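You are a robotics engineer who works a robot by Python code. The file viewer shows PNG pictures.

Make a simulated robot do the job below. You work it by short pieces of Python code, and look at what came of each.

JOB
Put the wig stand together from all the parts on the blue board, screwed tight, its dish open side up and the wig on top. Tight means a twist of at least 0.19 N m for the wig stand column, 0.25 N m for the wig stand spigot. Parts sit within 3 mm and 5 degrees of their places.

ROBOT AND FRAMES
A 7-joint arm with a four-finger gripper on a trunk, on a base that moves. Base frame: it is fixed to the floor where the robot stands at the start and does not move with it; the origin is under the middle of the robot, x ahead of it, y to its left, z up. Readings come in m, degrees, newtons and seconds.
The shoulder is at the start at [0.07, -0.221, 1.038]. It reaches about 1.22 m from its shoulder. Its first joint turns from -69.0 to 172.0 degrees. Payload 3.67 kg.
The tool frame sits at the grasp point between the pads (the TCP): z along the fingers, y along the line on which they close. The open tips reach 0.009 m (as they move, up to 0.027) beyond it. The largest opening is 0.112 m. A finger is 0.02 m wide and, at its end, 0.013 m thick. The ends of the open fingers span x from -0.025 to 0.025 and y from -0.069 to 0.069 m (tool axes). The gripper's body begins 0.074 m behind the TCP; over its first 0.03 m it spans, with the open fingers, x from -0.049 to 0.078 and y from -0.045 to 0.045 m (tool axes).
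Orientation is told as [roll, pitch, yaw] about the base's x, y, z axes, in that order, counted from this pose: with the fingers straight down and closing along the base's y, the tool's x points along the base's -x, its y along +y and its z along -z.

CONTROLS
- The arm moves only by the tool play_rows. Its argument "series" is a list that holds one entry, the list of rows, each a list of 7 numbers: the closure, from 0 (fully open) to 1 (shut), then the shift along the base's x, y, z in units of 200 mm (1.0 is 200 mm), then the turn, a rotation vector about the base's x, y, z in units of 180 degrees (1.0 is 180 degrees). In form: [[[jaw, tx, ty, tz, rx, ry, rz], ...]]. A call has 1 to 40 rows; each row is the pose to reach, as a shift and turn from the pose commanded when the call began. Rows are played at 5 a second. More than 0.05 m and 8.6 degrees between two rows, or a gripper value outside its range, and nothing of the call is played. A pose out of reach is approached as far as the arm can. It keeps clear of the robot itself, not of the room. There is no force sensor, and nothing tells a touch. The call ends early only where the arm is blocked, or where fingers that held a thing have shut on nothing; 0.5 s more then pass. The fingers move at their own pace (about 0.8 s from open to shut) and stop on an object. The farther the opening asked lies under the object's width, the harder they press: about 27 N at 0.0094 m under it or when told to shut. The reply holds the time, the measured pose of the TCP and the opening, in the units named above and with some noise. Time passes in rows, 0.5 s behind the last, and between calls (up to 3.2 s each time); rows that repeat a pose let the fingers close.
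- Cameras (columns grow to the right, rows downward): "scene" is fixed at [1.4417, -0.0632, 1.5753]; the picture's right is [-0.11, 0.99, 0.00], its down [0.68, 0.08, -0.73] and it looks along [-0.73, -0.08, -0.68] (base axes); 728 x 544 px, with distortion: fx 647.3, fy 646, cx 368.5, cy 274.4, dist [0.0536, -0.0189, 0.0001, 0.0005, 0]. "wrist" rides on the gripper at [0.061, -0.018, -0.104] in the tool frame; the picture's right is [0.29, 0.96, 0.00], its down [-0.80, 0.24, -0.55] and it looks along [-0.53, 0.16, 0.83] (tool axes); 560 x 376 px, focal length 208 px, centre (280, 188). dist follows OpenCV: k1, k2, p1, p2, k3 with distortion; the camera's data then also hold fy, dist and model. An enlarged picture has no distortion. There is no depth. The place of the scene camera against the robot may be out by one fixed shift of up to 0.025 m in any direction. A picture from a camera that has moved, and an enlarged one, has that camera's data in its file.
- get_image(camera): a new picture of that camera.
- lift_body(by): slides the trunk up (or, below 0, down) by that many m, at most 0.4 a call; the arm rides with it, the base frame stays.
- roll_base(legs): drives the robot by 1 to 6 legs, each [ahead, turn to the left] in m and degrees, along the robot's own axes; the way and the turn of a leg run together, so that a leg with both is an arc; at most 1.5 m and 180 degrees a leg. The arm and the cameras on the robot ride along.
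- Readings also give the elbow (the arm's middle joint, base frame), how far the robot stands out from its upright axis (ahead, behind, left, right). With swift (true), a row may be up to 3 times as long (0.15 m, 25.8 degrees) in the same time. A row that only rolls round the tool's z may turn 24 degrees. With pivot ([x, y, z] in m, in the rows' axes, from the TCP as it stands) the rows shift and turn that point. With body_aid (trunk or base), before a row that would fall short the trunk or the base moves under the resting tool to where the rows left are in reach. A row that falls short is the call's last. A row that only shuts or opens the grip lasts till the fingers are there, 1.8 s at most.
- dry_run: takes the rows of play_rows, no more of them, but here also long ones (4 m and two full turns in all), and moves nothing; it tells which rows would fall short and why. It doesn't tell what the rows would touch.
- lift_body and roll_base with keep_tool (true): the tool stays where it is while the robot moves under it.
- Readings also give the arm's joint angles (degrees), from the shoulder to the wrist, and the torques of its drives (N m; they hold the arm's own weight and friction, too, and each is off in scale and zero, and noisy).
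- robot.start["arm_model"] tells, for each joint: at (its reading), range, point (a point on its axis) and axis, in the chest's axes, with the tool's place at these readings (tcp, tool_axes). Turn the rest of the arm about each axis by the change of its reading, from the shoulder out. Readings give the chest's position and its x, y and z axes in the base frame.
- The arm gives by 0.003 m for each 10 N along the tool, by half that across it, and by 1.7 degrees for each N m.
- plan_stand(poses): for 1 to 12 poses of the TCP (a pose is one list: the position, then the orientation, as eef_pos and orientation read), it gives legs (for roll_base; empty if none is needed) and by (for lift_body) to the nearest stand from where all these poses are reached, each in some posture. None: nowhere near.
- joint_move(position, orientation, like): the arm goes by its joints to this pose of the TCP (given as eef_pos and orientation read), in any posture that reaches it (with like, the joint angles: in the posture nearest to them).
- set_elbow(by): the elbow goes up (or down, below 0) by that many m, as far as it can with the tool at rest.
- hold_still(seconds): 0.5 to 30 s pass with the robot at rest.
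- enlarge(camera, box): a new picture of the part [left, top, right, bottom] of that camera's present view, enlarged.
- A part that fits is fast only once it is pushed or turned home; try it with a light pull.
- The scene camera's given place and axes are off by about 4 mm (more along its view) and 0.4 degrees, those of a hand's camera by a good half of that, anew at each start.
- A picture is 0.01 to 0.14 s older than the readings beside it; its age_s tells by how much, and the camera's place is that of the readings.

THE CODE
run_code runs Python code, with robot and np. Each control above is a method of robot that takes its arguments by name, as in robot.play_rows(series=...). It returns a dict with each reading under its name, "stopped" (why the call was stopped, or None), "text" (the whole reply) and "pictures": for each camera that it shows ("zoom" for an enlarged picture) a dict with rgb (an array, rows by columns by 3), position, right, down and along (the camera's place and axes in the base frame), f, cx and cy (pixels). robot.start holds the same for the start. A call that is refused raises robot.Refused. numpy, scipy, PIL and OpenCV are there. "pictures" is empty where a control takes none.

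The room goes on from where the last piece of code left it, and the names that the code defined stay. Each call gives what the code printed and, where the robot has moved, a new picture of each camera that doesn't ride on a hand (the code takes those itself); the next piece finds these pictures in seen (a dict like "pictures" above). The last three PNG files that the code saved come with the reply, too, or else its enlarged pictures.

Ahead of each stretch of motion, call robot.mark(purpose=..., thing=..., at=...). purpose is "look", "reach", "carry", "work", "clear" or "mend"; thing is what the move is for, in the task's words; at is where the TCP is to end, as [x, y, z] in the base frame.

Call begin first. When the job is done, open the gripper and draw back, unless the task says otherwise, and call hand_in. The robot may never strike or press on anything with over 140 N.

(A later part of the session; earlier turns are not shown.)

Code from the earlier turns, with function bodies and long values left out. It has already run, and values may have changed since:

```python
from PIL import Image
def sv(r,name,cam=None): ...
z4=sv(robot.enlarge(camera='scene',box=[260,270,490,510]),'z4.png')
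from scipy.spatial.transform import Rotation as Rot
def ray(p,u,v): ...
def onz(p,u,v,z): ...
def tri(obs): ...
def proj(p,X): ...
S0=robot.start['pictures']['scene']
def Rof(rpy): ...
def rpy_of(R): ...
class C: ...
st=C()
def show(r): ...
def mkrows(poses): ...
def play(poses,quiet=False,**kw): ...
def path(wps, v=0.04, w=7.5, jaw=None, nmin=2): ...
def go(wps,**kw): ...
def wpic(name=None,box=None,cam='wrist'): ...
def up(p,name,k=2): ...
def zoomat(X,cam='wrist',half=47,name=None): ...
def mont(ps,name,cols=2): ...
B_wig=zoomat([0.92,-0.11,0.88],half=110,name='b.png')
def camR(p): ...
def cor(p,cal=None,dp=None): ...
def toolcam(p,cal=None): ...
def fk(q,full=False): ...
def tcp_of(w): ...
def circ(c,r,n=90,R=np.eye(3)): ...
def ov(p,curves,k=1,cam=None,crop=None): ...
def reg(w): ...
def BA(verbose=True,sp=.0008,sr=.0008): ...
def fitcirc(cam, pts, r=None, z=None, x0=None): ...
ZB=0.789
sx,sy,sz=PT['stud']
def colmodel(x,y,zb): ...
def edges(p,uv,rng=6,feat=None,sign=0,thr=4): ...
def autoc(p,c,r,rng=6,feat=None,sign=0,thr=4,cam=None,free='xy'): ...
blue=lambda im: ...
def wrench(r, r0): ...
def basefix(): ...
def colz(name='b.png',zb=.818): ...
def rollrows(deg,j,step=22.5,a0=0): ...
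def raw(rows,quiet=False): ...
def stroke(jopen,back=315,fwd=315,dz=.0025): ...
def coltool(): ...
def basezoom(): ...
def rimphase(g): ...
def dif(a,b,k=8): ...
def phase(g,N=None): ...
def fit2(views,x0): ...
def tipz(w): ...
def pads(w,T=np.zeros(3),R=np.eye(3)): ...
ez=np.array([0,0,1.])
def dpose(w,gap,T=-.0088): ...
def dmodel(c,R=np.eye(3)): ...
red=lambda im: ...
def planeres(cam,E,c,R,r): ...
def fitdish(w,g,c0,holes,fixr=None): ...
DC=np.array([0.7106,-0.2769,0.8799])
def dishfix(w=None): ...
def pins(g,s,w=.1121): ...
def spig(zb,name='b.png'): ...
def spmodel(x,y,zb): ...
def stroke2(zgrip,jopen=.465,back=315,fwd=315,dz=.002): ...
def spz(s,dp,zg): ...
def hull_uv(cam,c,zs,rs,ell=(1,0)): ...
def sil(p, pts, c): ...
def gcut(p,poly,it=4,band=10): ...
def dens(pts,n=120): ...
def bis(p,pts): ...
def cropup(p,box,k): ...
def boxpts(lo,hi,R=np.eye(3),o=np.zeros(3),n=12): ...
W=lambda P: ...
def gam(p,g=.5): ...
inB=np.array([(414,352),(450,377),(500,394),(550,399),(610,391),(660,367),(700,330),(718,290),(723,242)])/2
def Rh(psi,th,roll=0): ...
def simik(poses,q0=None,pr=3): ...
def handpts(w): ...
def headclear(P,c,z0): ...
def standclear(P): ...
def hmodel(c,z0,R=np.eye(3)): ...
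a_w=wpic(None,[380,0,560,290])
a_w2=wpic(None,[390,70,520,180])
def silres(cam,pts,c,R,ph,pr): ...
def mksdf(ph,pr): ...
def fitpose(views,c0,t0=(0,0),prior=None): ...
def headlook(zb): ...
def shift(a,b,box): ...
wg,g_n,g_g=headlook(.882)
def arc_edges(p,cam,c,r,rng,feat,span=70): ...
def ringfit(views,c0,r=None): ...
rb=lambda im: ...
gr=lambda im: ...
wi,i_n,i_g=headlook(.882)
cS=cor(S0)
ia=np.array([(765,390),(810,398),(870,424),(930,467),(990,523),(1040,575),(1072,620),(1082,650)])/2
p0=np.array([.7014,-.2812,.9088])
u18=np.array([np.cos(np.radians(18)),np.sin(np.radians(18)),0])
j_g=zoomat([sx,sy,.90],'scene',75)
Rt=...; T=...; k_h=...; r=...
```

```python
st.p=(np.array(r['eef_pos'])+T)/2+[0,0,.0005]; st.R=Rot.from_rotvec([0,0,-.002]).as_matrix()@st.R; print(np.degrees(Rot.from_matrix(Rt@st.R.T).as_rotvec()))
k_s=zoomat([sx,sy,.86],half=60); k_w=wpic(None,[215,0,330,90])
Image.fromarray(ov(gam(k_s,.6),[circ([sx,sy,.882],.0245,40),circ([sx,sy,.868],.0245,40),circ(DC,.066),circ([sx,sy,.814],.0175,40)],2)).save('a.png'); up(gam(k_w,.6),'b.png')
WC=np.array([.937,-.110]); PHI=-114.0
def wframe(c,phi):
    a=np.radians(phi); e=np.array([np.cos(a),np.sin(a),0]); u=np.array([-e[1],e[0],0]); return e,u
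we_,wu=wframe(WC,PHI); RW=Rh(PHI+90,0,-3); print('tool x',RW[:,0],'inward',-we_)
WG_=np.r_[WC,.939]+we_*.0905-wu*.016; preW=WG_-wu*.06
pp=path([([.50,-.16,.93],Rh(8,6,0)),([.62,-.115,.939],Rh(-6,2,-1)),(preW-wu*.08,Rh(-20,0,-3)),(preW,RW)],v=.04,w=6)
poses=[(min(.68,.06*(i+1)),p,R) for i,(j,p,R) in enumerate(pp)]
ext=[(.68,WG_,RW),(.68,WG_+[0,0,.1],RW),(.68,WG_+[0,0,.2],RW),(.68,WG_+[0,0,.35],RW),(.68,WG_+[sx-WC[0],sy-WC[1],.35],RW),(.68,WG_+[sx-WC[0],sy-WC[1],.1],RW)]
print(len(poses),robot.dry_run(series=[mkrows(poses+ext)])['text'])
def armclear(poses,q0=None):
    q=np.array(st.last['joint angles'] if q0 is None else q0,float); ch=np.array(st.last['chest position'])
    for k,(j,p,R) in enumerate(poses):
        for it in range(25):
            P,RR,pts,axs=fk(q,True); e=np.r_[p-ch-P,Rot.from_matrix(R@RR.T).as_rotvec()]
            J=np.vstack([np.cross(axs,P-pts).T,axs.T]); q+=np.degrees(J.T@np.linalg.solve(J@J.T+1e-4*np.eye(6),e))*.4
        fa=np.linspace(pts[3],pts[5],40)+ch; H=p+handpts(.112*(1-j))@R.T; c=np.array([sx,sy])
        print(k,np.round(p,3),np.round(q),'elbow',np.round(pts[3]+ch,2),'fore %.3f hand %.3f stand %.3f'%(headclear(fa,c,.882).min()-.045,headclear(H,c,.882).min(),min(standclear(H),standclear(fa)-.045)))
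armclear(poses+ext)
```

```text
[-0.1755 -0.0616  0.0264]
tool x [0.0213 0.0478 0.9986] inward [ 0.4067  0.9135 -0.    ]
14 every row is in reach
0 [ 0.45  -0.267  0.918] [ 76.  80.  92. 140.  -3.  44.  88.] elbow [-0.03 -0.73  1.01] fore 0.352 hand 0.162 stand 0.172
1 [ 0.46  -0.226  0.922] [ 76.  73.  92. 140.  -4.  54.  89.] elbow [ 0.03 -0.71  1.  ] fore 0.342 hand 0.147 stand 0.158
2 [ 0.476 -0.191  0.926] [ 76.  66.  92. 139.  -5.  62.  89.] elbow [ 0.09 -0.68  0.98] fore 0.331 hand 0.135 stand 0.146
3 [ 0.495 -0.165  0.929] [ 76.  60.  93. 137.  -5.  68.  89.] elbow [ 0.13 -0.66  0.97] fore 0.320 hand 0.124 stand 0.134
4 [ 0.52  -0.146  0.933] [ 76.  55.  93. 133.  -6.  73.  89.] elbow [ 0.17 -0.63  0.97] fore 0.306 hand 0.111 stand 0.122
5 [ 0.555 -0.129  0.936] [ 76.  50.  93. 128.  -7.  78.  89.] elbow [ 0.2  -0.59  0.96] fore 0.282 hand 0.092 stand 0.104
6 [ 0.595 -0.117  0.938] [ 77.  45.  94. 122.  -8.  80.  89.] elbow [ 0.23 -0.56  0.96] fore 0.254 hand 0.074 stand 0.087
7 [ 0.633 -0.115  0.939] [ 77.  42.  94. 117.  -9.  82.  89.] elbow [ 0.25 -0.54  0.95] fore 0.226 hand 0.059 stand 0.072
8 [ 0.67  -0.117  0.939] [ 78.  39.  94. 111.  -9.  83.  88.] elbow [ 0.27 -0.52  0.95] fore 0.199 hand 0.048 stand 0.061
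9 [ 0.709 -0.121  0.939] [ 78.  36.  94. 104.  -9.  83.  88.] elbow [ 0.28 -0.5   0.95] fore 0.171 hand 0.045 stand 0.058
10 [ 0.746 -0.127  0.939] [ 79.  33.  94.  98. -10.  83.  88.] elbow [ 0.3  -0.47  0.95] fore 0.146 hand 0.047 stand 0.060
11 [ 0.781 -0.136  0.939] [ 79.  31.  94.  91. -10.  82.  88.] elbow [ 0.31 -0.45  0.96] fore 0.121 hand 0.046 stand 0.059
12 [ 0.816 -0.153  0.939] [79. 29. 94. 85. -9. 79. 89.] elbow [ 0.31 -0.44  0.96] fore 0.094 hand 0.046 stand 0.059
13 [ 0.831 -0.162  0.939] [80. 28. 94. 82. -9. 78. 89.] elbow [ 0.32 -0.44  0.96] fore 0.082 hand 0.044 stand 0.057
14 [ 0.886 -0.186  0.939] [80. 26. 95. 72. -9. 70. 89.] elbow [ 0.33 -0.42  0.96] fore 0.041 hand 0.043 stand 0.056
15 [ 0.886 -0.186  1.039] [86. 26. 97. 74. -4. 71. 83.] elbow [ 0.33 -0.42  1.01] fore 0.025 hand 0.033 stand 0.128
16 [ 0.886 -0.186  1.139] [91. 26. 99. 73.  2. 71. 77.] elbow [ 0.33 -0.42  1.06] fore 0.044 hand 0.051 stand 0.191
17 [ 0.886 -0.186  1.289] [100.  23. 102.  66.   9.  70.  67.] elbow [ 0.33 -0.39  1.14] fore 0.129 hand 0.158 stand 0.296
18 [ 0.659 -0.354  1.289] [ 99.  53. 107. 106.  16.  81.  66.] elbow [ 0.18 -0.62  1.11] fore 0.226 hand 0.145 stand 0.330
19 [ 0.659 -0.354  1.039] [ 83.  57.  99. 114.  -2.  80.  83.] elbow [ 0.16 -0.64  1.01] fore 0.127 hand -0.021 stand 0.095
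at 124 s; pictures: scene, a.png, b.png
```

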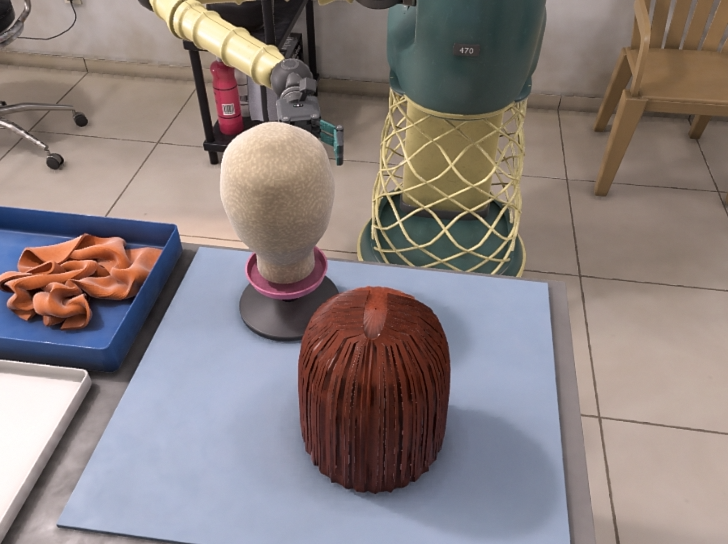

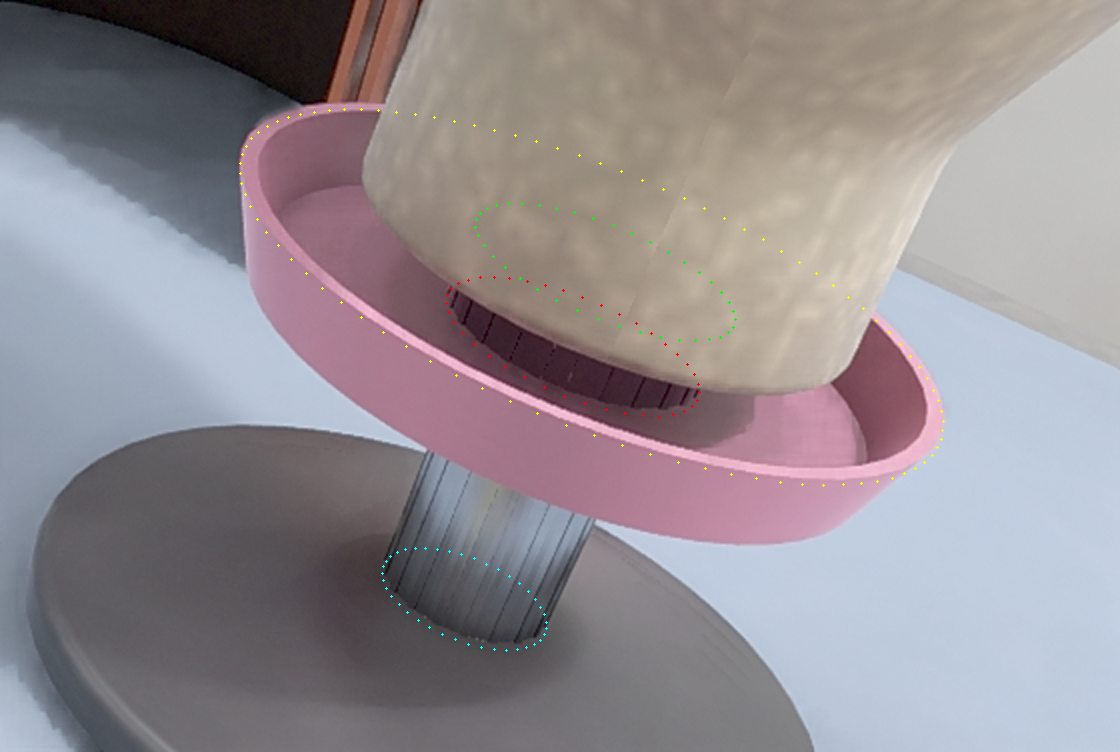

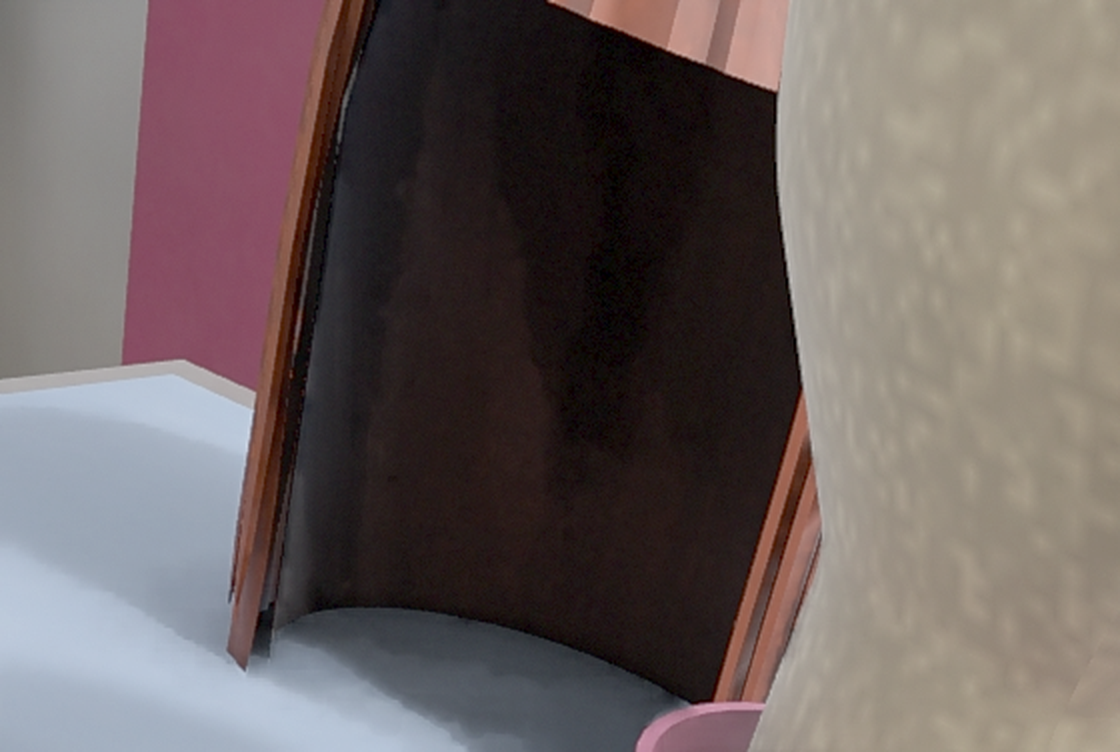

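```python
robot.mark(purpose='reach',thing='wig',at=list(WG_))
r=play(poses)
wl=wpic(); reg(wl); T,Rt=tcp_of(wl); print(T,st.p)
def wigmodel(c,z0,face=180.6,R=np.eye(3)):
    o=np.r_[c,z0]; a=np.radians(face+np.linspace(59,301,120)); ring=lambda r,h,a:np.c_[r*np.cos(a),r*np.sin(a),0*a+h]
    ed=np.vstack([np.c_[np.full(30,.0875*np.cos(k)),np.full(30,.0875*np.sin(k)),np.linspace(0,.155,30)] for k in (a[0],a[-1])])
    return [o+ring(.0875,0,a)@R.T,o+ed@R.T,o+ring(.093,.183,np.radians(face+np.linspace(-50,50,60)))@R.T]
Image.fromarray(ov(gam(wl,.55),wigmodel(WC,ZB),2)).save('a.png'); l_z=wpic(None,[180,0,460,230]); up(gam(l_z,.55),'b.png'); l_g=zoomat(st.p,'scene',110,'c.png')
```

```text
t 128.3 pos [0.8298, -0.1618, 0.9385] ori [91.3, 87.1, -112.6] open 0.0351 stop None
  q [79.9, 28.5, 93.9, 82.8, -9.3, 77.9, 89.1] tau [37.49, 2.68, 13.66, 5.48, -1.4, -0.1, -0.25] elbow [0.3162, -0.437, 0.9599] chest [-0.2199, 0.0005, 1.0432]
[ 0.8308 -0.1614  0.9389] [ 0.8308 -0.1618  0.939 ]
at 128 s; pictures: scene, a.png, b.png, c.png
```

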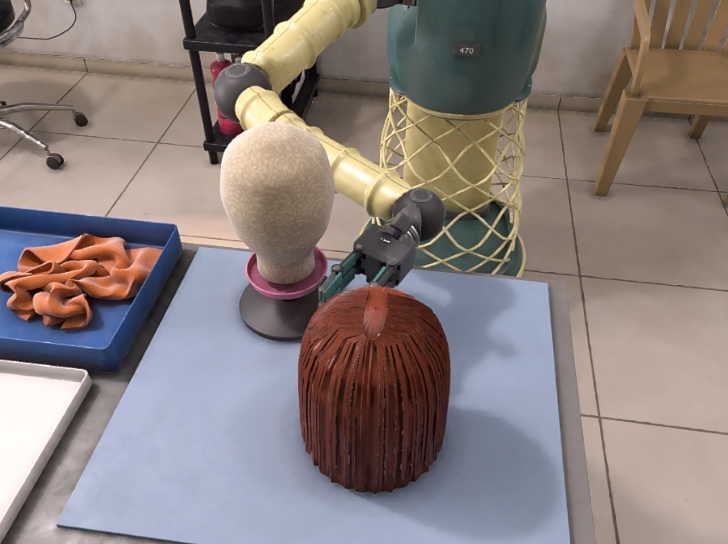

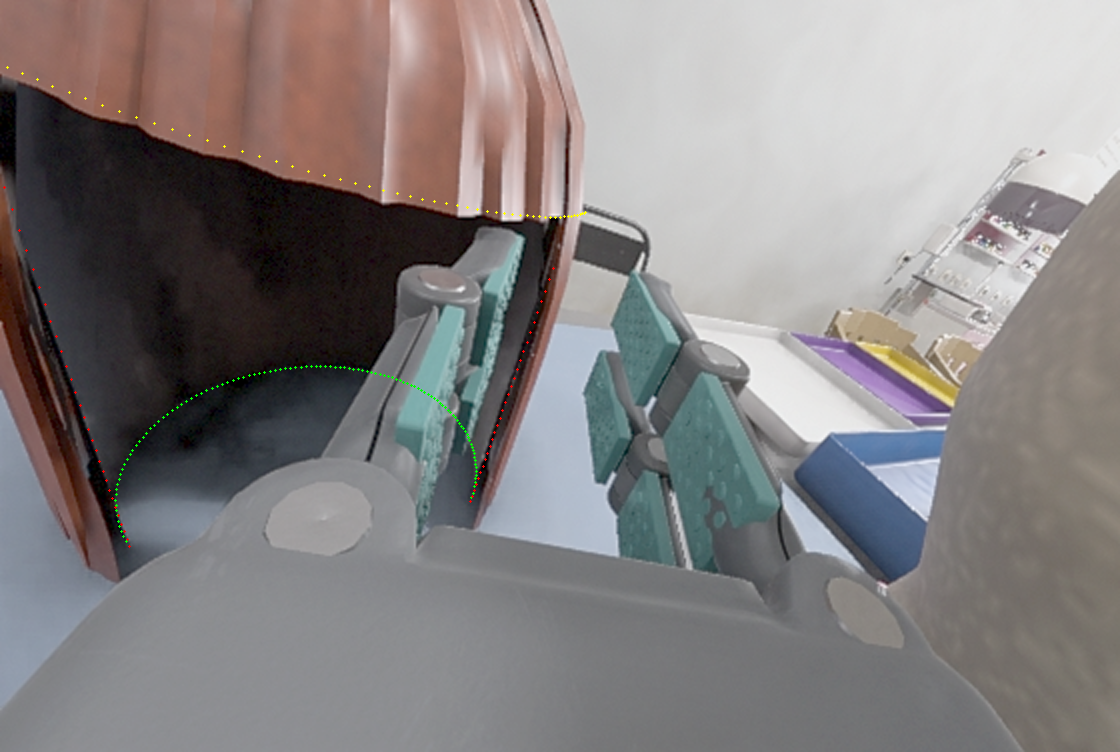

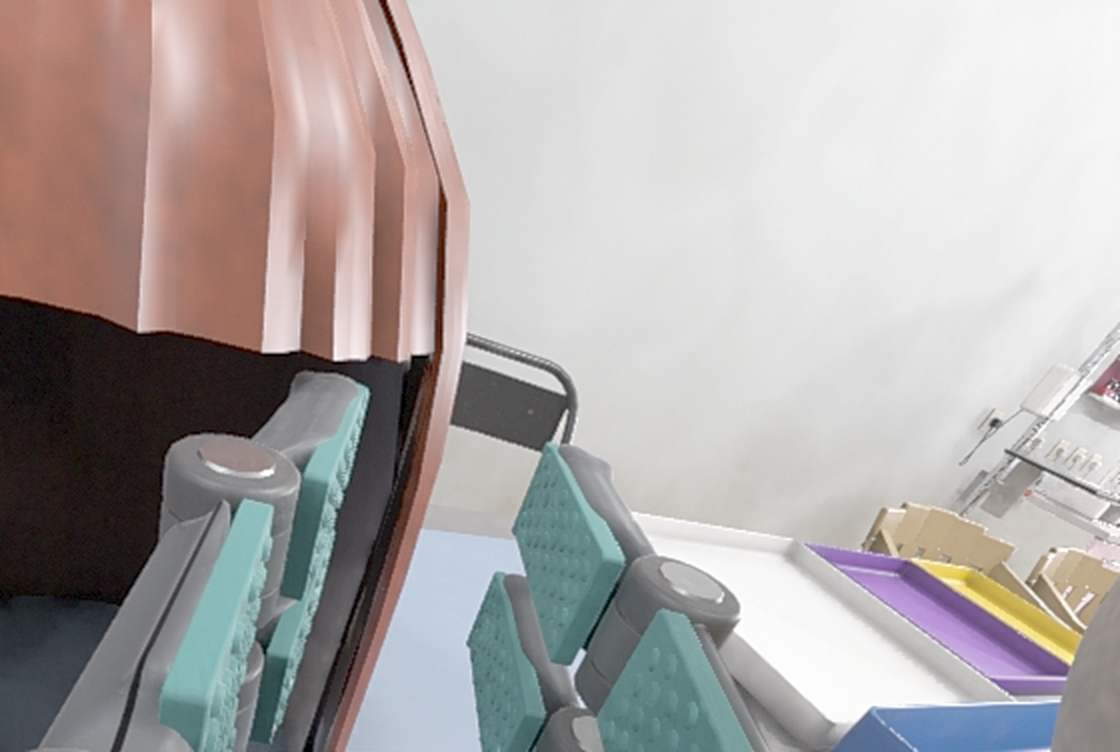

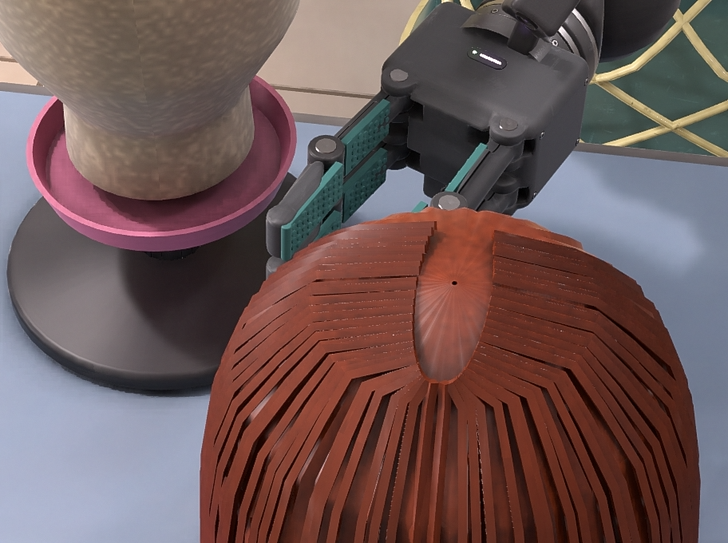

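```python
l_e=wpic(None,[0,20,150,290]); l_e2=wpic(None,[0,25,95,125]); l_r=wpic(None,[45,165,255,290])
mont([gam(l_e,.4),gam(l_e2,.4)],'a.png'); Image.fromarray(ov(gam(l_r,.45),wigmodel(WC,ZB),2)).save('b.png')
def onplane(cam,u,v,ang):
    e=np.array([np.cos(np.radians(ang)),np.sin(np.radians(ang)),0]); n=np.array([-e[1],e[0],0]); o,d=ray(cam,u,v); P=o+d*((np.r_[WC,0]-o)@n)/(d@n); return np.round([(P-np.r_[WC,0])@e,P[2]-ZB],4)
ck=cor(k_w,dp=np.array([0,0,-.0015,0,0,0]))
print([onplane(ck,u/2,v/2,121) for u,v in [(271,655),(296,440),(322,250),(343,130),(350,95),(378,10)]])
l_t=wpic(None,[215,75,345,200]); up(gam(l_t,.4),'c.png')
```

```text
[array([0.0859, 0.0023]), array([0.0874, 0.0627]), array([0.0875, 0.1094]), array([0.0864, 0.1363]), array([0.0859, 0.1439]), array([0.0819, 0.1623])]
at 128 s; pictures: a.png, b.png, c.png
```

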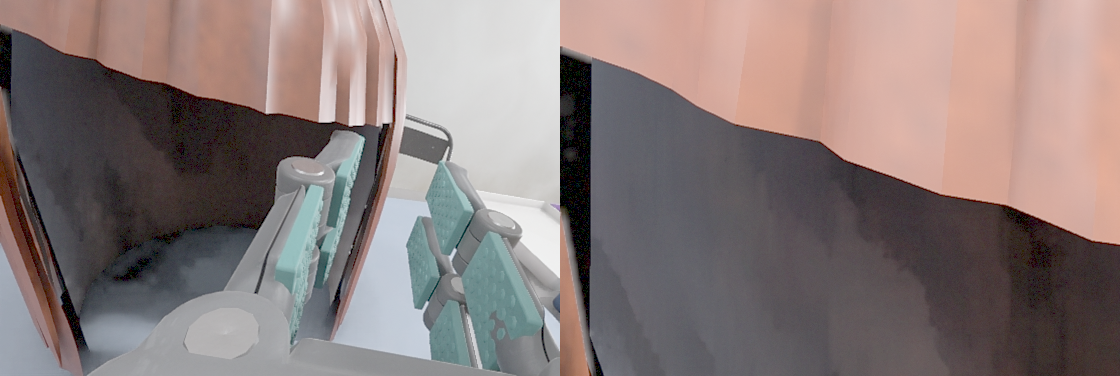

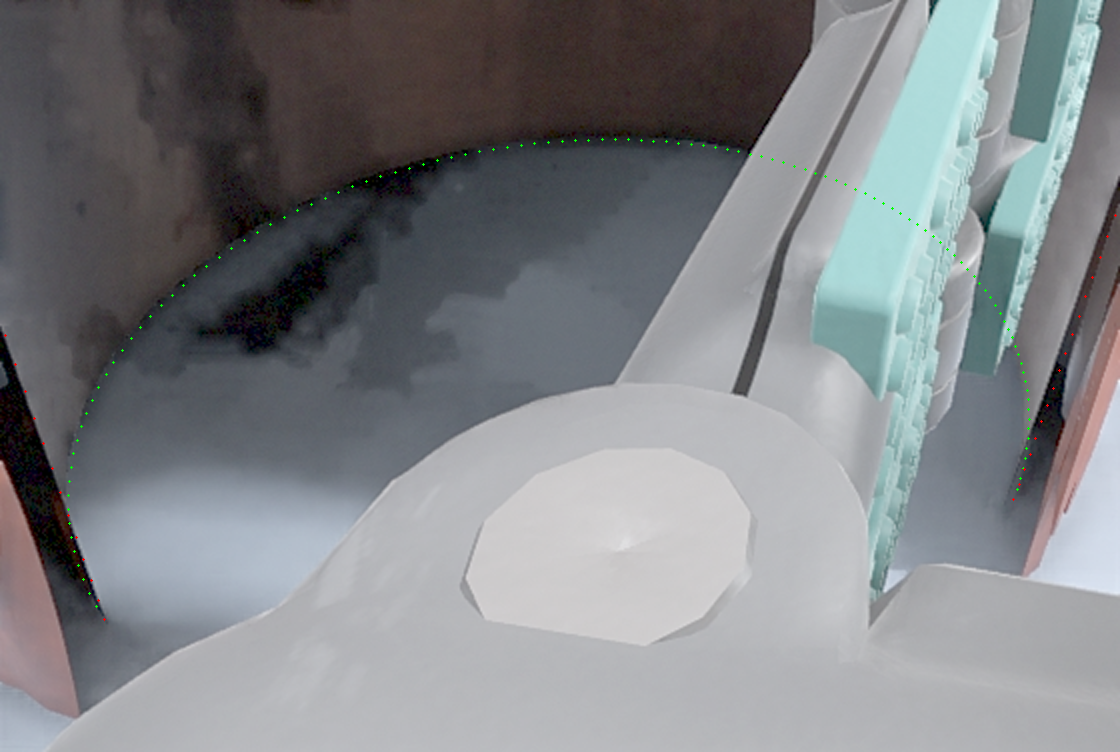

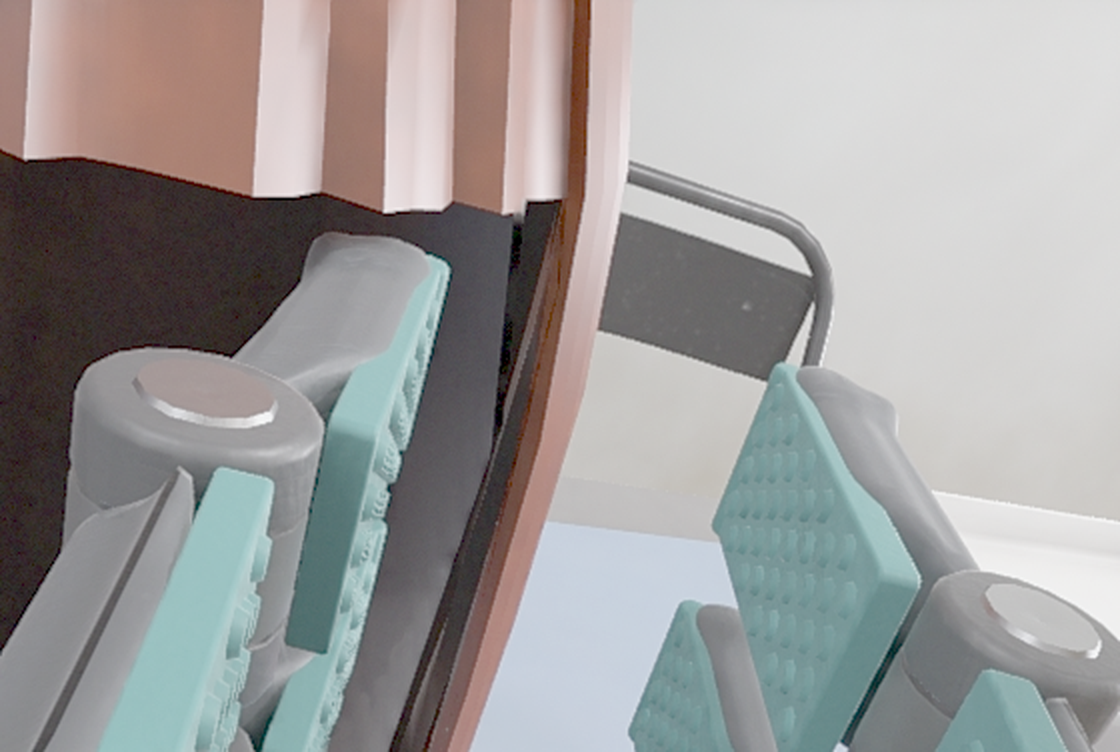

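```python
print('near edge',[onplane(cor(l_t),u/2,v/2,-120) for u,v in [(393,750),(430,630),(460,540),(492,452),(500,380),(505,300),(513,217)]])
print('outer hair',[onplane(cor(l_t),u/2,v/2,-120) for u,v in [(470,750),(546,495),(582,380),(628,180)]])
print('far edge',[onplane(cor(l_e2),u,v,121) for u,v in [(55,375),(31,262),(31,150),(33,60)]])
kh=dens([(270,315),(235,268),(215,222),(208,180),(211,125),(222,85),(250,60),(290,42),(325,37),(370,44),(410,64),(438,92),(452,130),(461,180),(456,235),(440,280),(418,312)],200)
c=np.array([.7098,-.277]); cam=cor(k_h); zz=np.arange(.882,1.15,.005); uax=proj(cam,np.array([[*c,.88],[*c,1.12]])); side=np.cross(uax[1]-uax[0],kh-uax[0])>0
def env(pts):
    return np.min([np.hypot(*((o+d*((zz-o[2])/d[2])[:,None])[:,:2]-c).T) for o,d in [ray(cam,u,v) for u,v in pts]],0)
a,b=env(kh[side]),env(kh[~side])
print([(round(float(z-.882),3),round(float(x+y)/2,4)) for z,x,y in zip(zz,a,b)][18:])
k_t=wpic('a.png',[205,112,350,220],'scene'); up(k_t,'a.png')
print(tri([(cor(z4),731/2,177/2),(dict(position=np.r_[WC,2],along=-ez,right=np.array([0,1,0]),down=np.array([1,0,0]),f=1,cx=0,cy=0),0,0)]))
```

```text
near edge [array([0.0866, 0.0814]), array([0.0858, 0.1064]), array([0.0856, 0.1233]), array([0.0858, 0.1387]), array([0.0835, 0.1493]), array([0.0806, 0.1602]), array([0.0782, 0.1709])]
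outer hair [array([0.0988, 0.0868]), array([0.0954, 0.1353]), array([0.0944, 0.1536]), array([0.0908, 0.1806])]
far edge [array([0.0868, 0.1334]), array([0.0856, 0.1489]), array([0.0826, 0.1627]), array([0.0802, 0.173 ])]
[(0.09, 0.0705), (0.095, 0.0723), (0.1, 0.0739), (0.105, 0.0753), (0.11, 0.0766), (0.115, 0.0778), (0.12, 0.0788), (0.125, 0.0797), (0.13, 0.0805), (0.135, 0.0811), (0.14, 0.0815), (0.145, 0.0817), (0.15, 0.0817), (0.155, 0.0815), (0.16, 0.0812), (0.165, 0.0807), (0.17, 0.08), (0.175, 0.0793), (0.18, 0.0784), (0.185, 0.0774), (0.19, 0.0764), (0.195, 0.0752), (0.2, 0.0739), (0.205, 0.0722), (0.21, 0.0699), (0.215, 0.067), (0.22, 0.0622), (0.225, 0.0562), (0.23, 0.0487), (0.235, 0.0406), (0.24, 0.0322), (0.245, 0.0235), (0.25, 0.0148), (0.255, 0.0061), (0.26, 0.003), (0.265, 0.0116)]
(array([ 0.937 , -0.1098,  1.0365]), [0.00016112905801181083, 0.000161129058011802])
at 128 s; pictures: a.png
```

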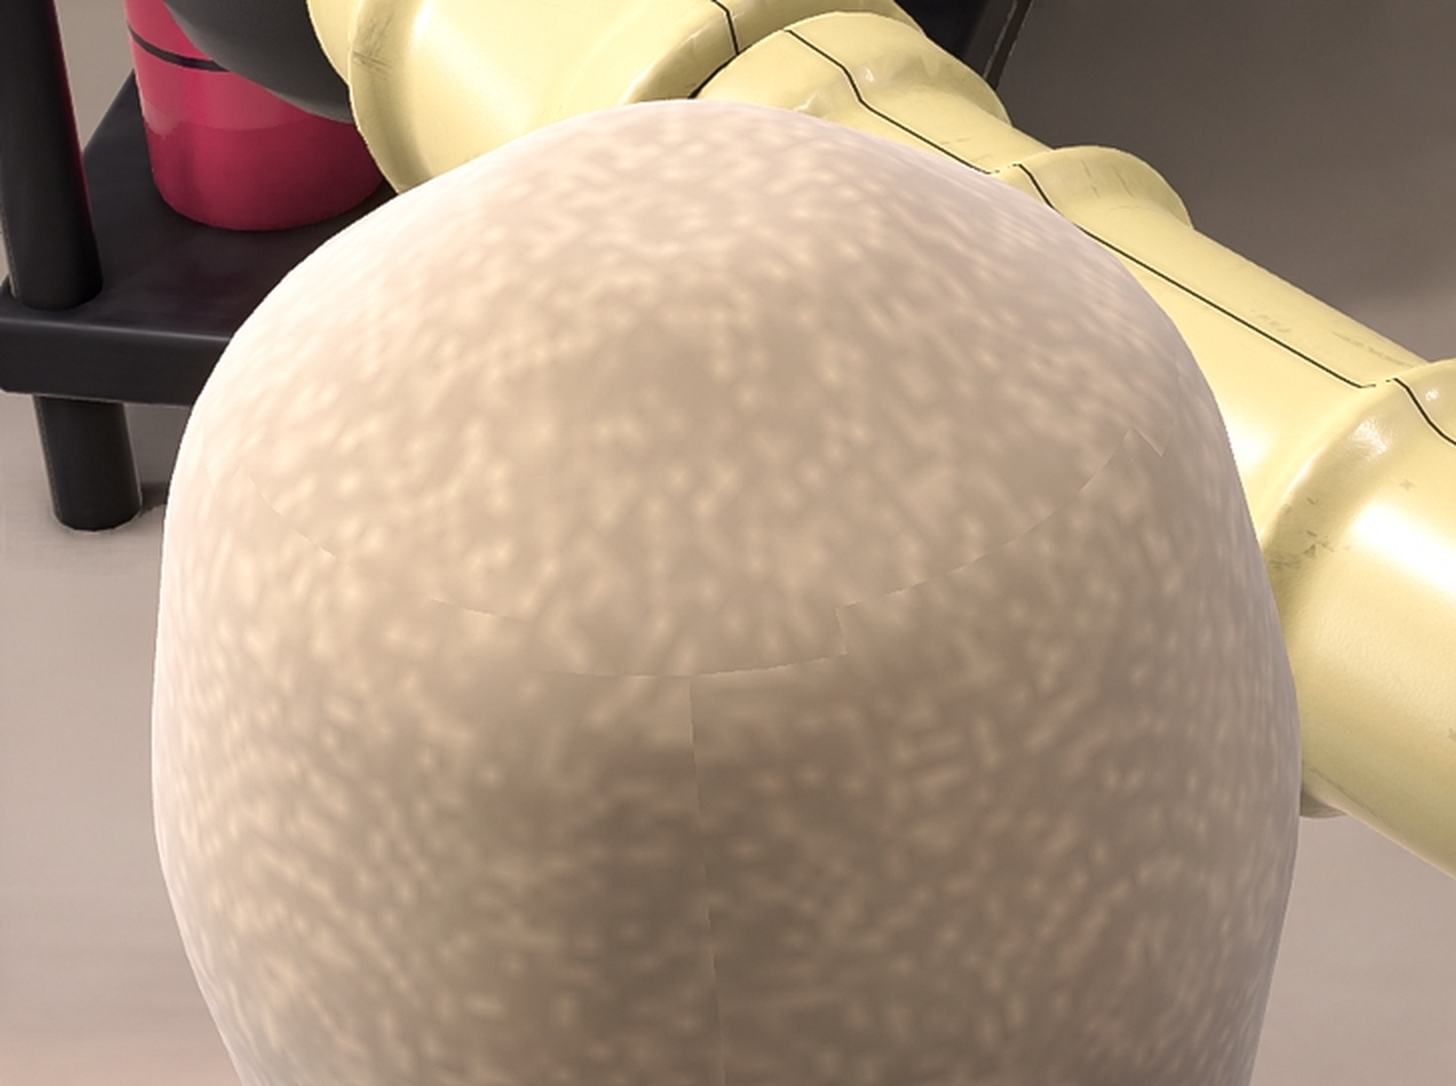

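```python
RW=Rh(PHI+90-1,0,-6.5); WG_=np.r_[WC,.939]+we_*.0865-wu*.0195
robot.mark(purpose='reach',thing='wig',at=list(WG_))
m0=zoomat([*WC,.93],'scene',140)
r=play(path([(WG_-wu*.022,RW),(WG_,RW)],v=.02,jaw=.73)+[(1,WG_,RW)])
wm=wpic(); reg(wm); T,Rt=tcp_of(wm); print(T,st.p); m1=zoomat([*WC,.93],'scene',140)
Image.fromarray(ov(gam(wm,.5),wigmodel(WC,ZB),2)).save('a.png'); m_t=wpic(None,[200,95,360,265]); up(gam(m_t,.5),'b.png'); mont([m1,dif(m0,m1,3)],'c.png')
```

```text
t 130.0 pos [0.8837, -0.1828, 0.9396] ori [88.3, 83.1, -116.9] open 0.0085 stop None
  q [81.0, 25.3, 93.5, 72.2, -8.4, 72.0, 86.1] tau [39.2, 0.63, 12.55, 5.38, -1.31, 0.2, 0.05] elbow [0.3305, -0.4096, 0.9686] chest [-0.2208, 0.0001, 1.0405]
[ 0.8851 -0.1817  0.9368] [ 0.884  -0.1811  0.939 ]
at 130 s; pictures: scene, a.png, b.png, c.png
```

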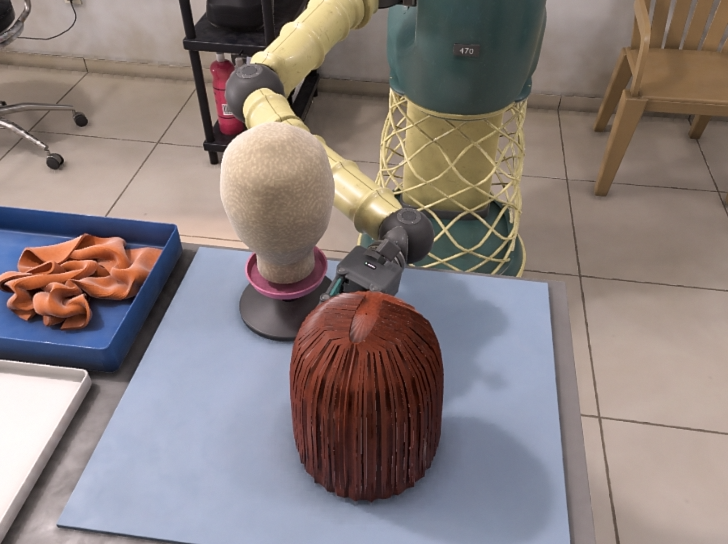

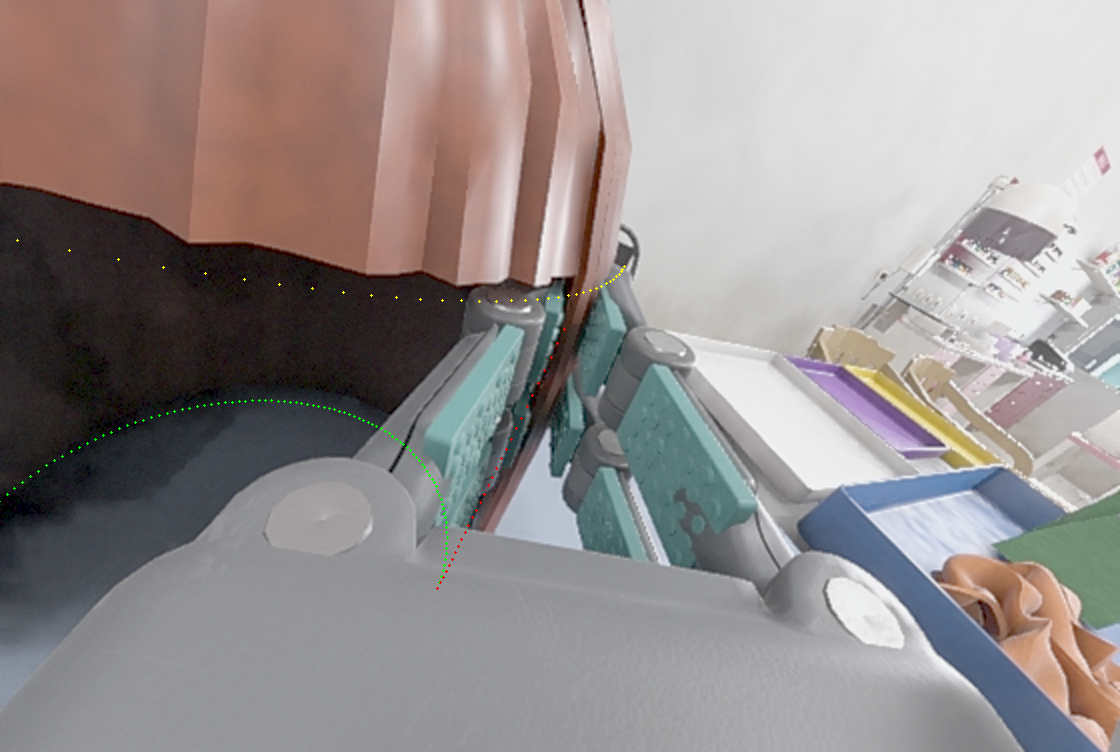

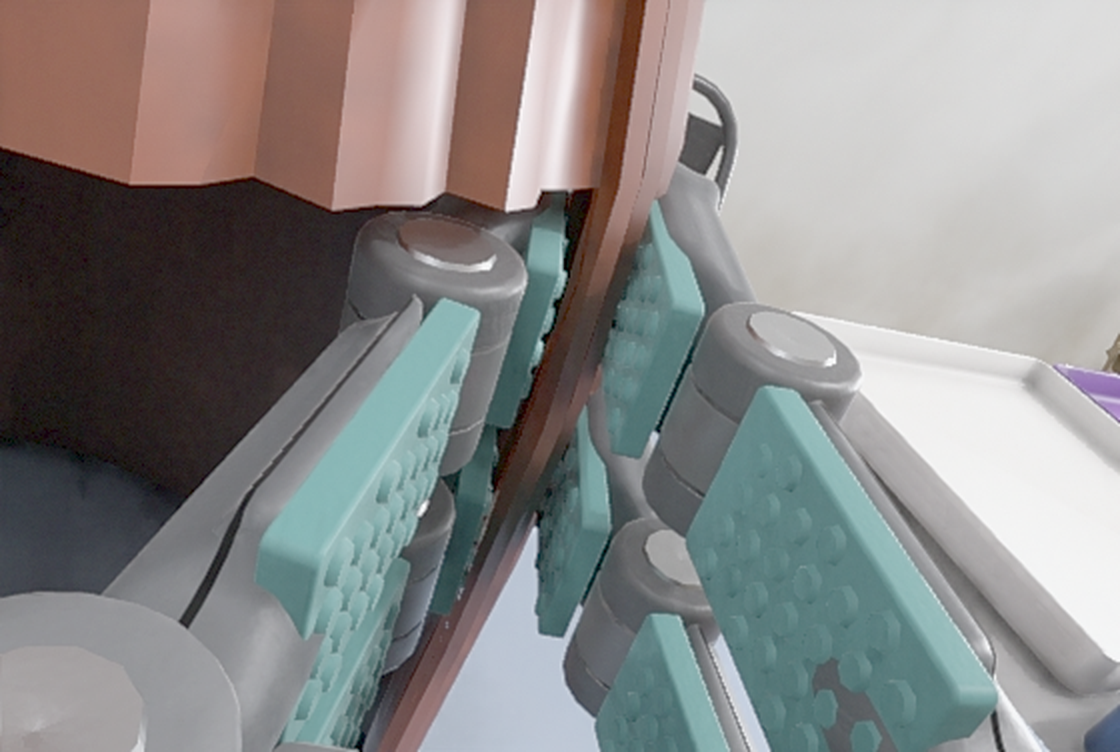

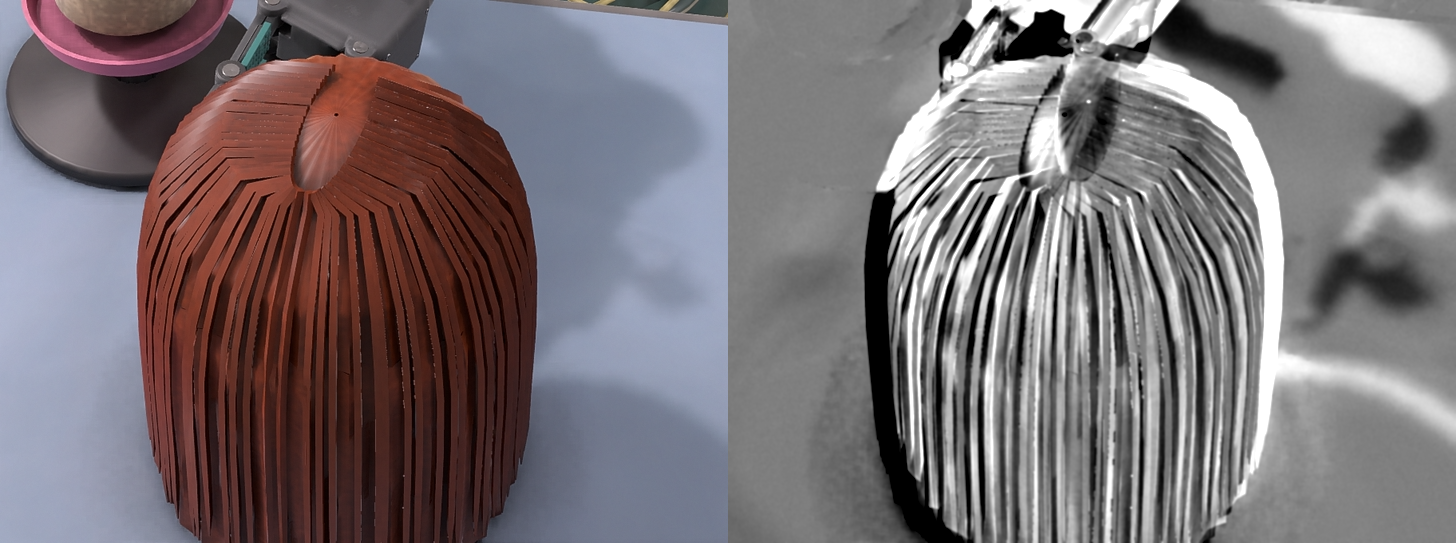

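```python
m2=wpic(None,[260,270,490,510],'scene'); m_r=wpic(None,[0,150,230,300])
P=onz(cor(m1),336,114,1.0365); print(P)
WC2=P[:2]
def wigouter(o,R=np.eye(3)): return [circ(o,.1005,150,R),circ(o+R[:,2]*.2475,.002,10,R)]
Image.fromarray(ov(gam(m2,.7),wigouter(np.r_[WC2,ZB]),2)).save('a.png'); Image.fromarray(ov(gam(m_r,.4),wigmodel(WC2,ZB,170.6),2)).save('b.png')
print((np.r_[WC2,ZB+.15]-WG_)@RW)
```

```text
[ 0.9461 -0.1198  1.0365]
[ 0.0093 -0.0813  0.0303]
at 130 s; pictures: a.png, b.png
```

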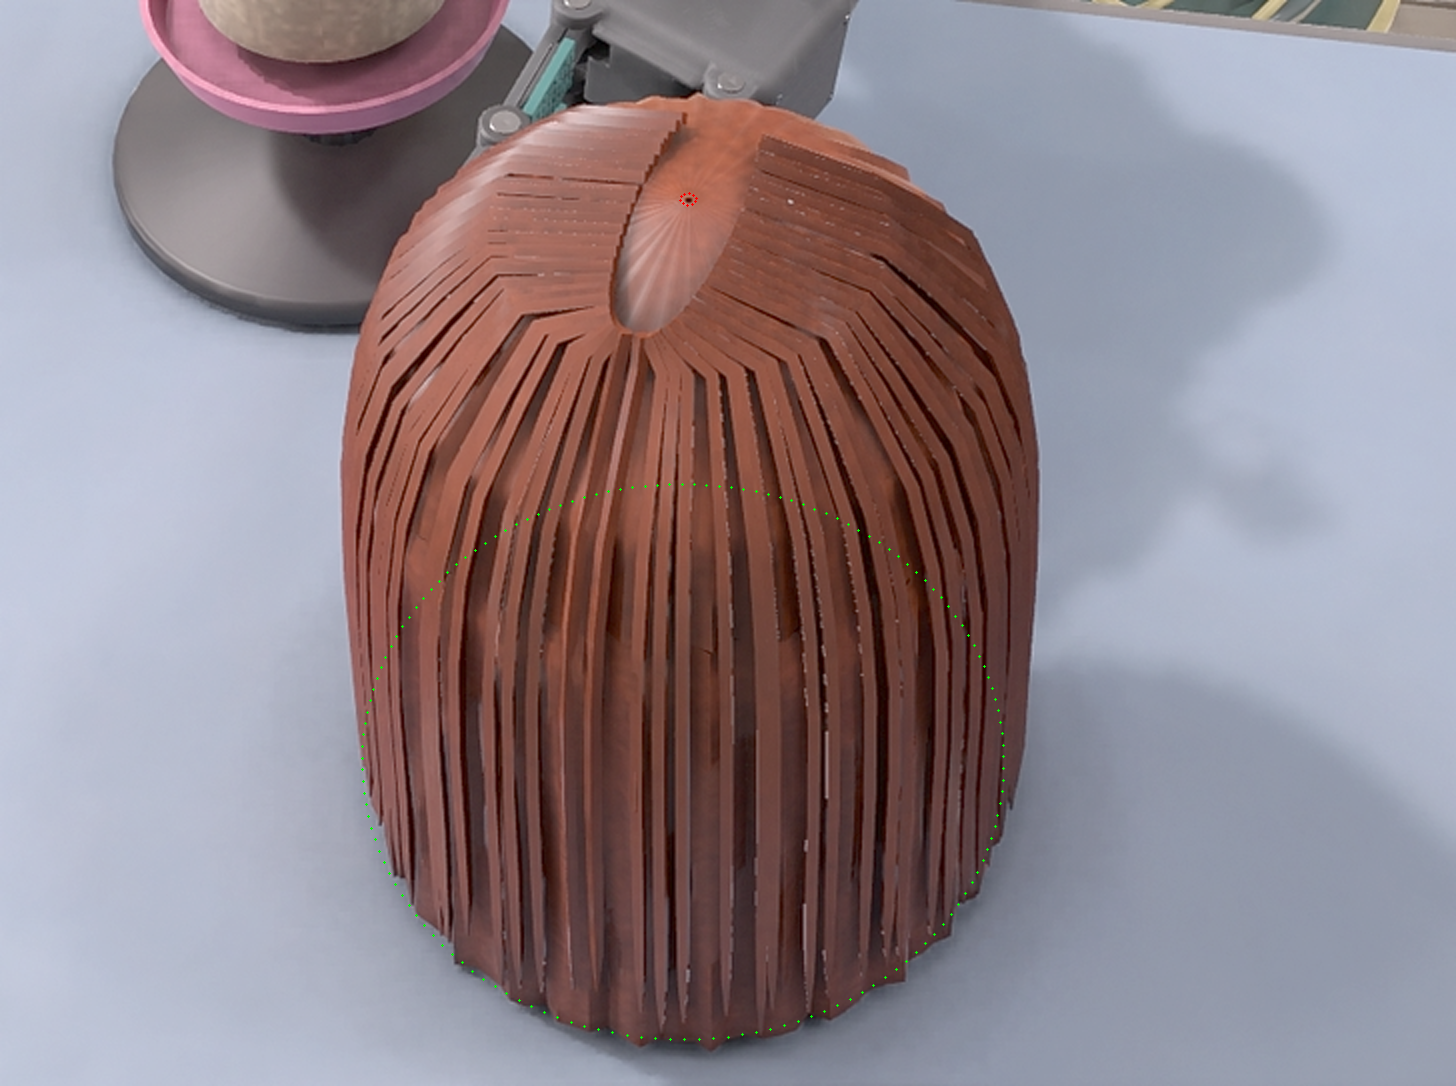

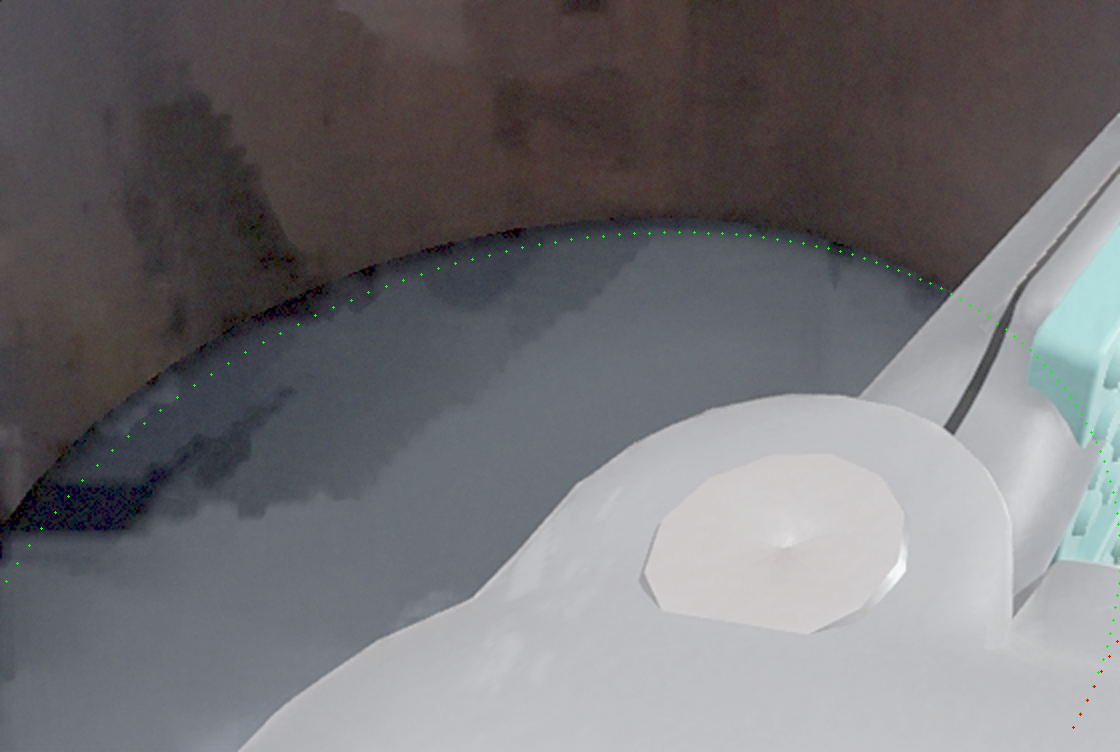

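```python
robot.mark(purpose='carry',thing='wig',at=[sx-.062,sy-.061,1.09])
r=go([(st.p+[0,.002,.02],None)],v=.012)
wn=wpic(); reg(wn); n2=wpic(None,[260,260,490,500],'scene'); n_r=wpic(None,[0,150,230,300]); n_t=wpic(None,[200,95,360,265])
up(gam(n2,.7),'a.png'); mont([dif(m_t,n_t,3),dif(m_r,n_r,6)],'b.png'); up(gam(n_r,.4),'c.png')
```

```text
t 131.0 pos [0.8849, -0.1792, 0.9591] ori [87.2, 83.2, -118.0] open 0.0085 stop None
  q [82.2, 25.2, 93.7, 72.4, -7.1, 72.2, 84.8] tau [40.69, 1.24, 13.46, 5.22, -1.55, 0.14, 0.16] elbow [0.3286, -0.4083, 0.9755] chest [-0.2207, 0.0002, 1.0405]
at 131 s; pictures: scene, a.png, b.png, c.png
```

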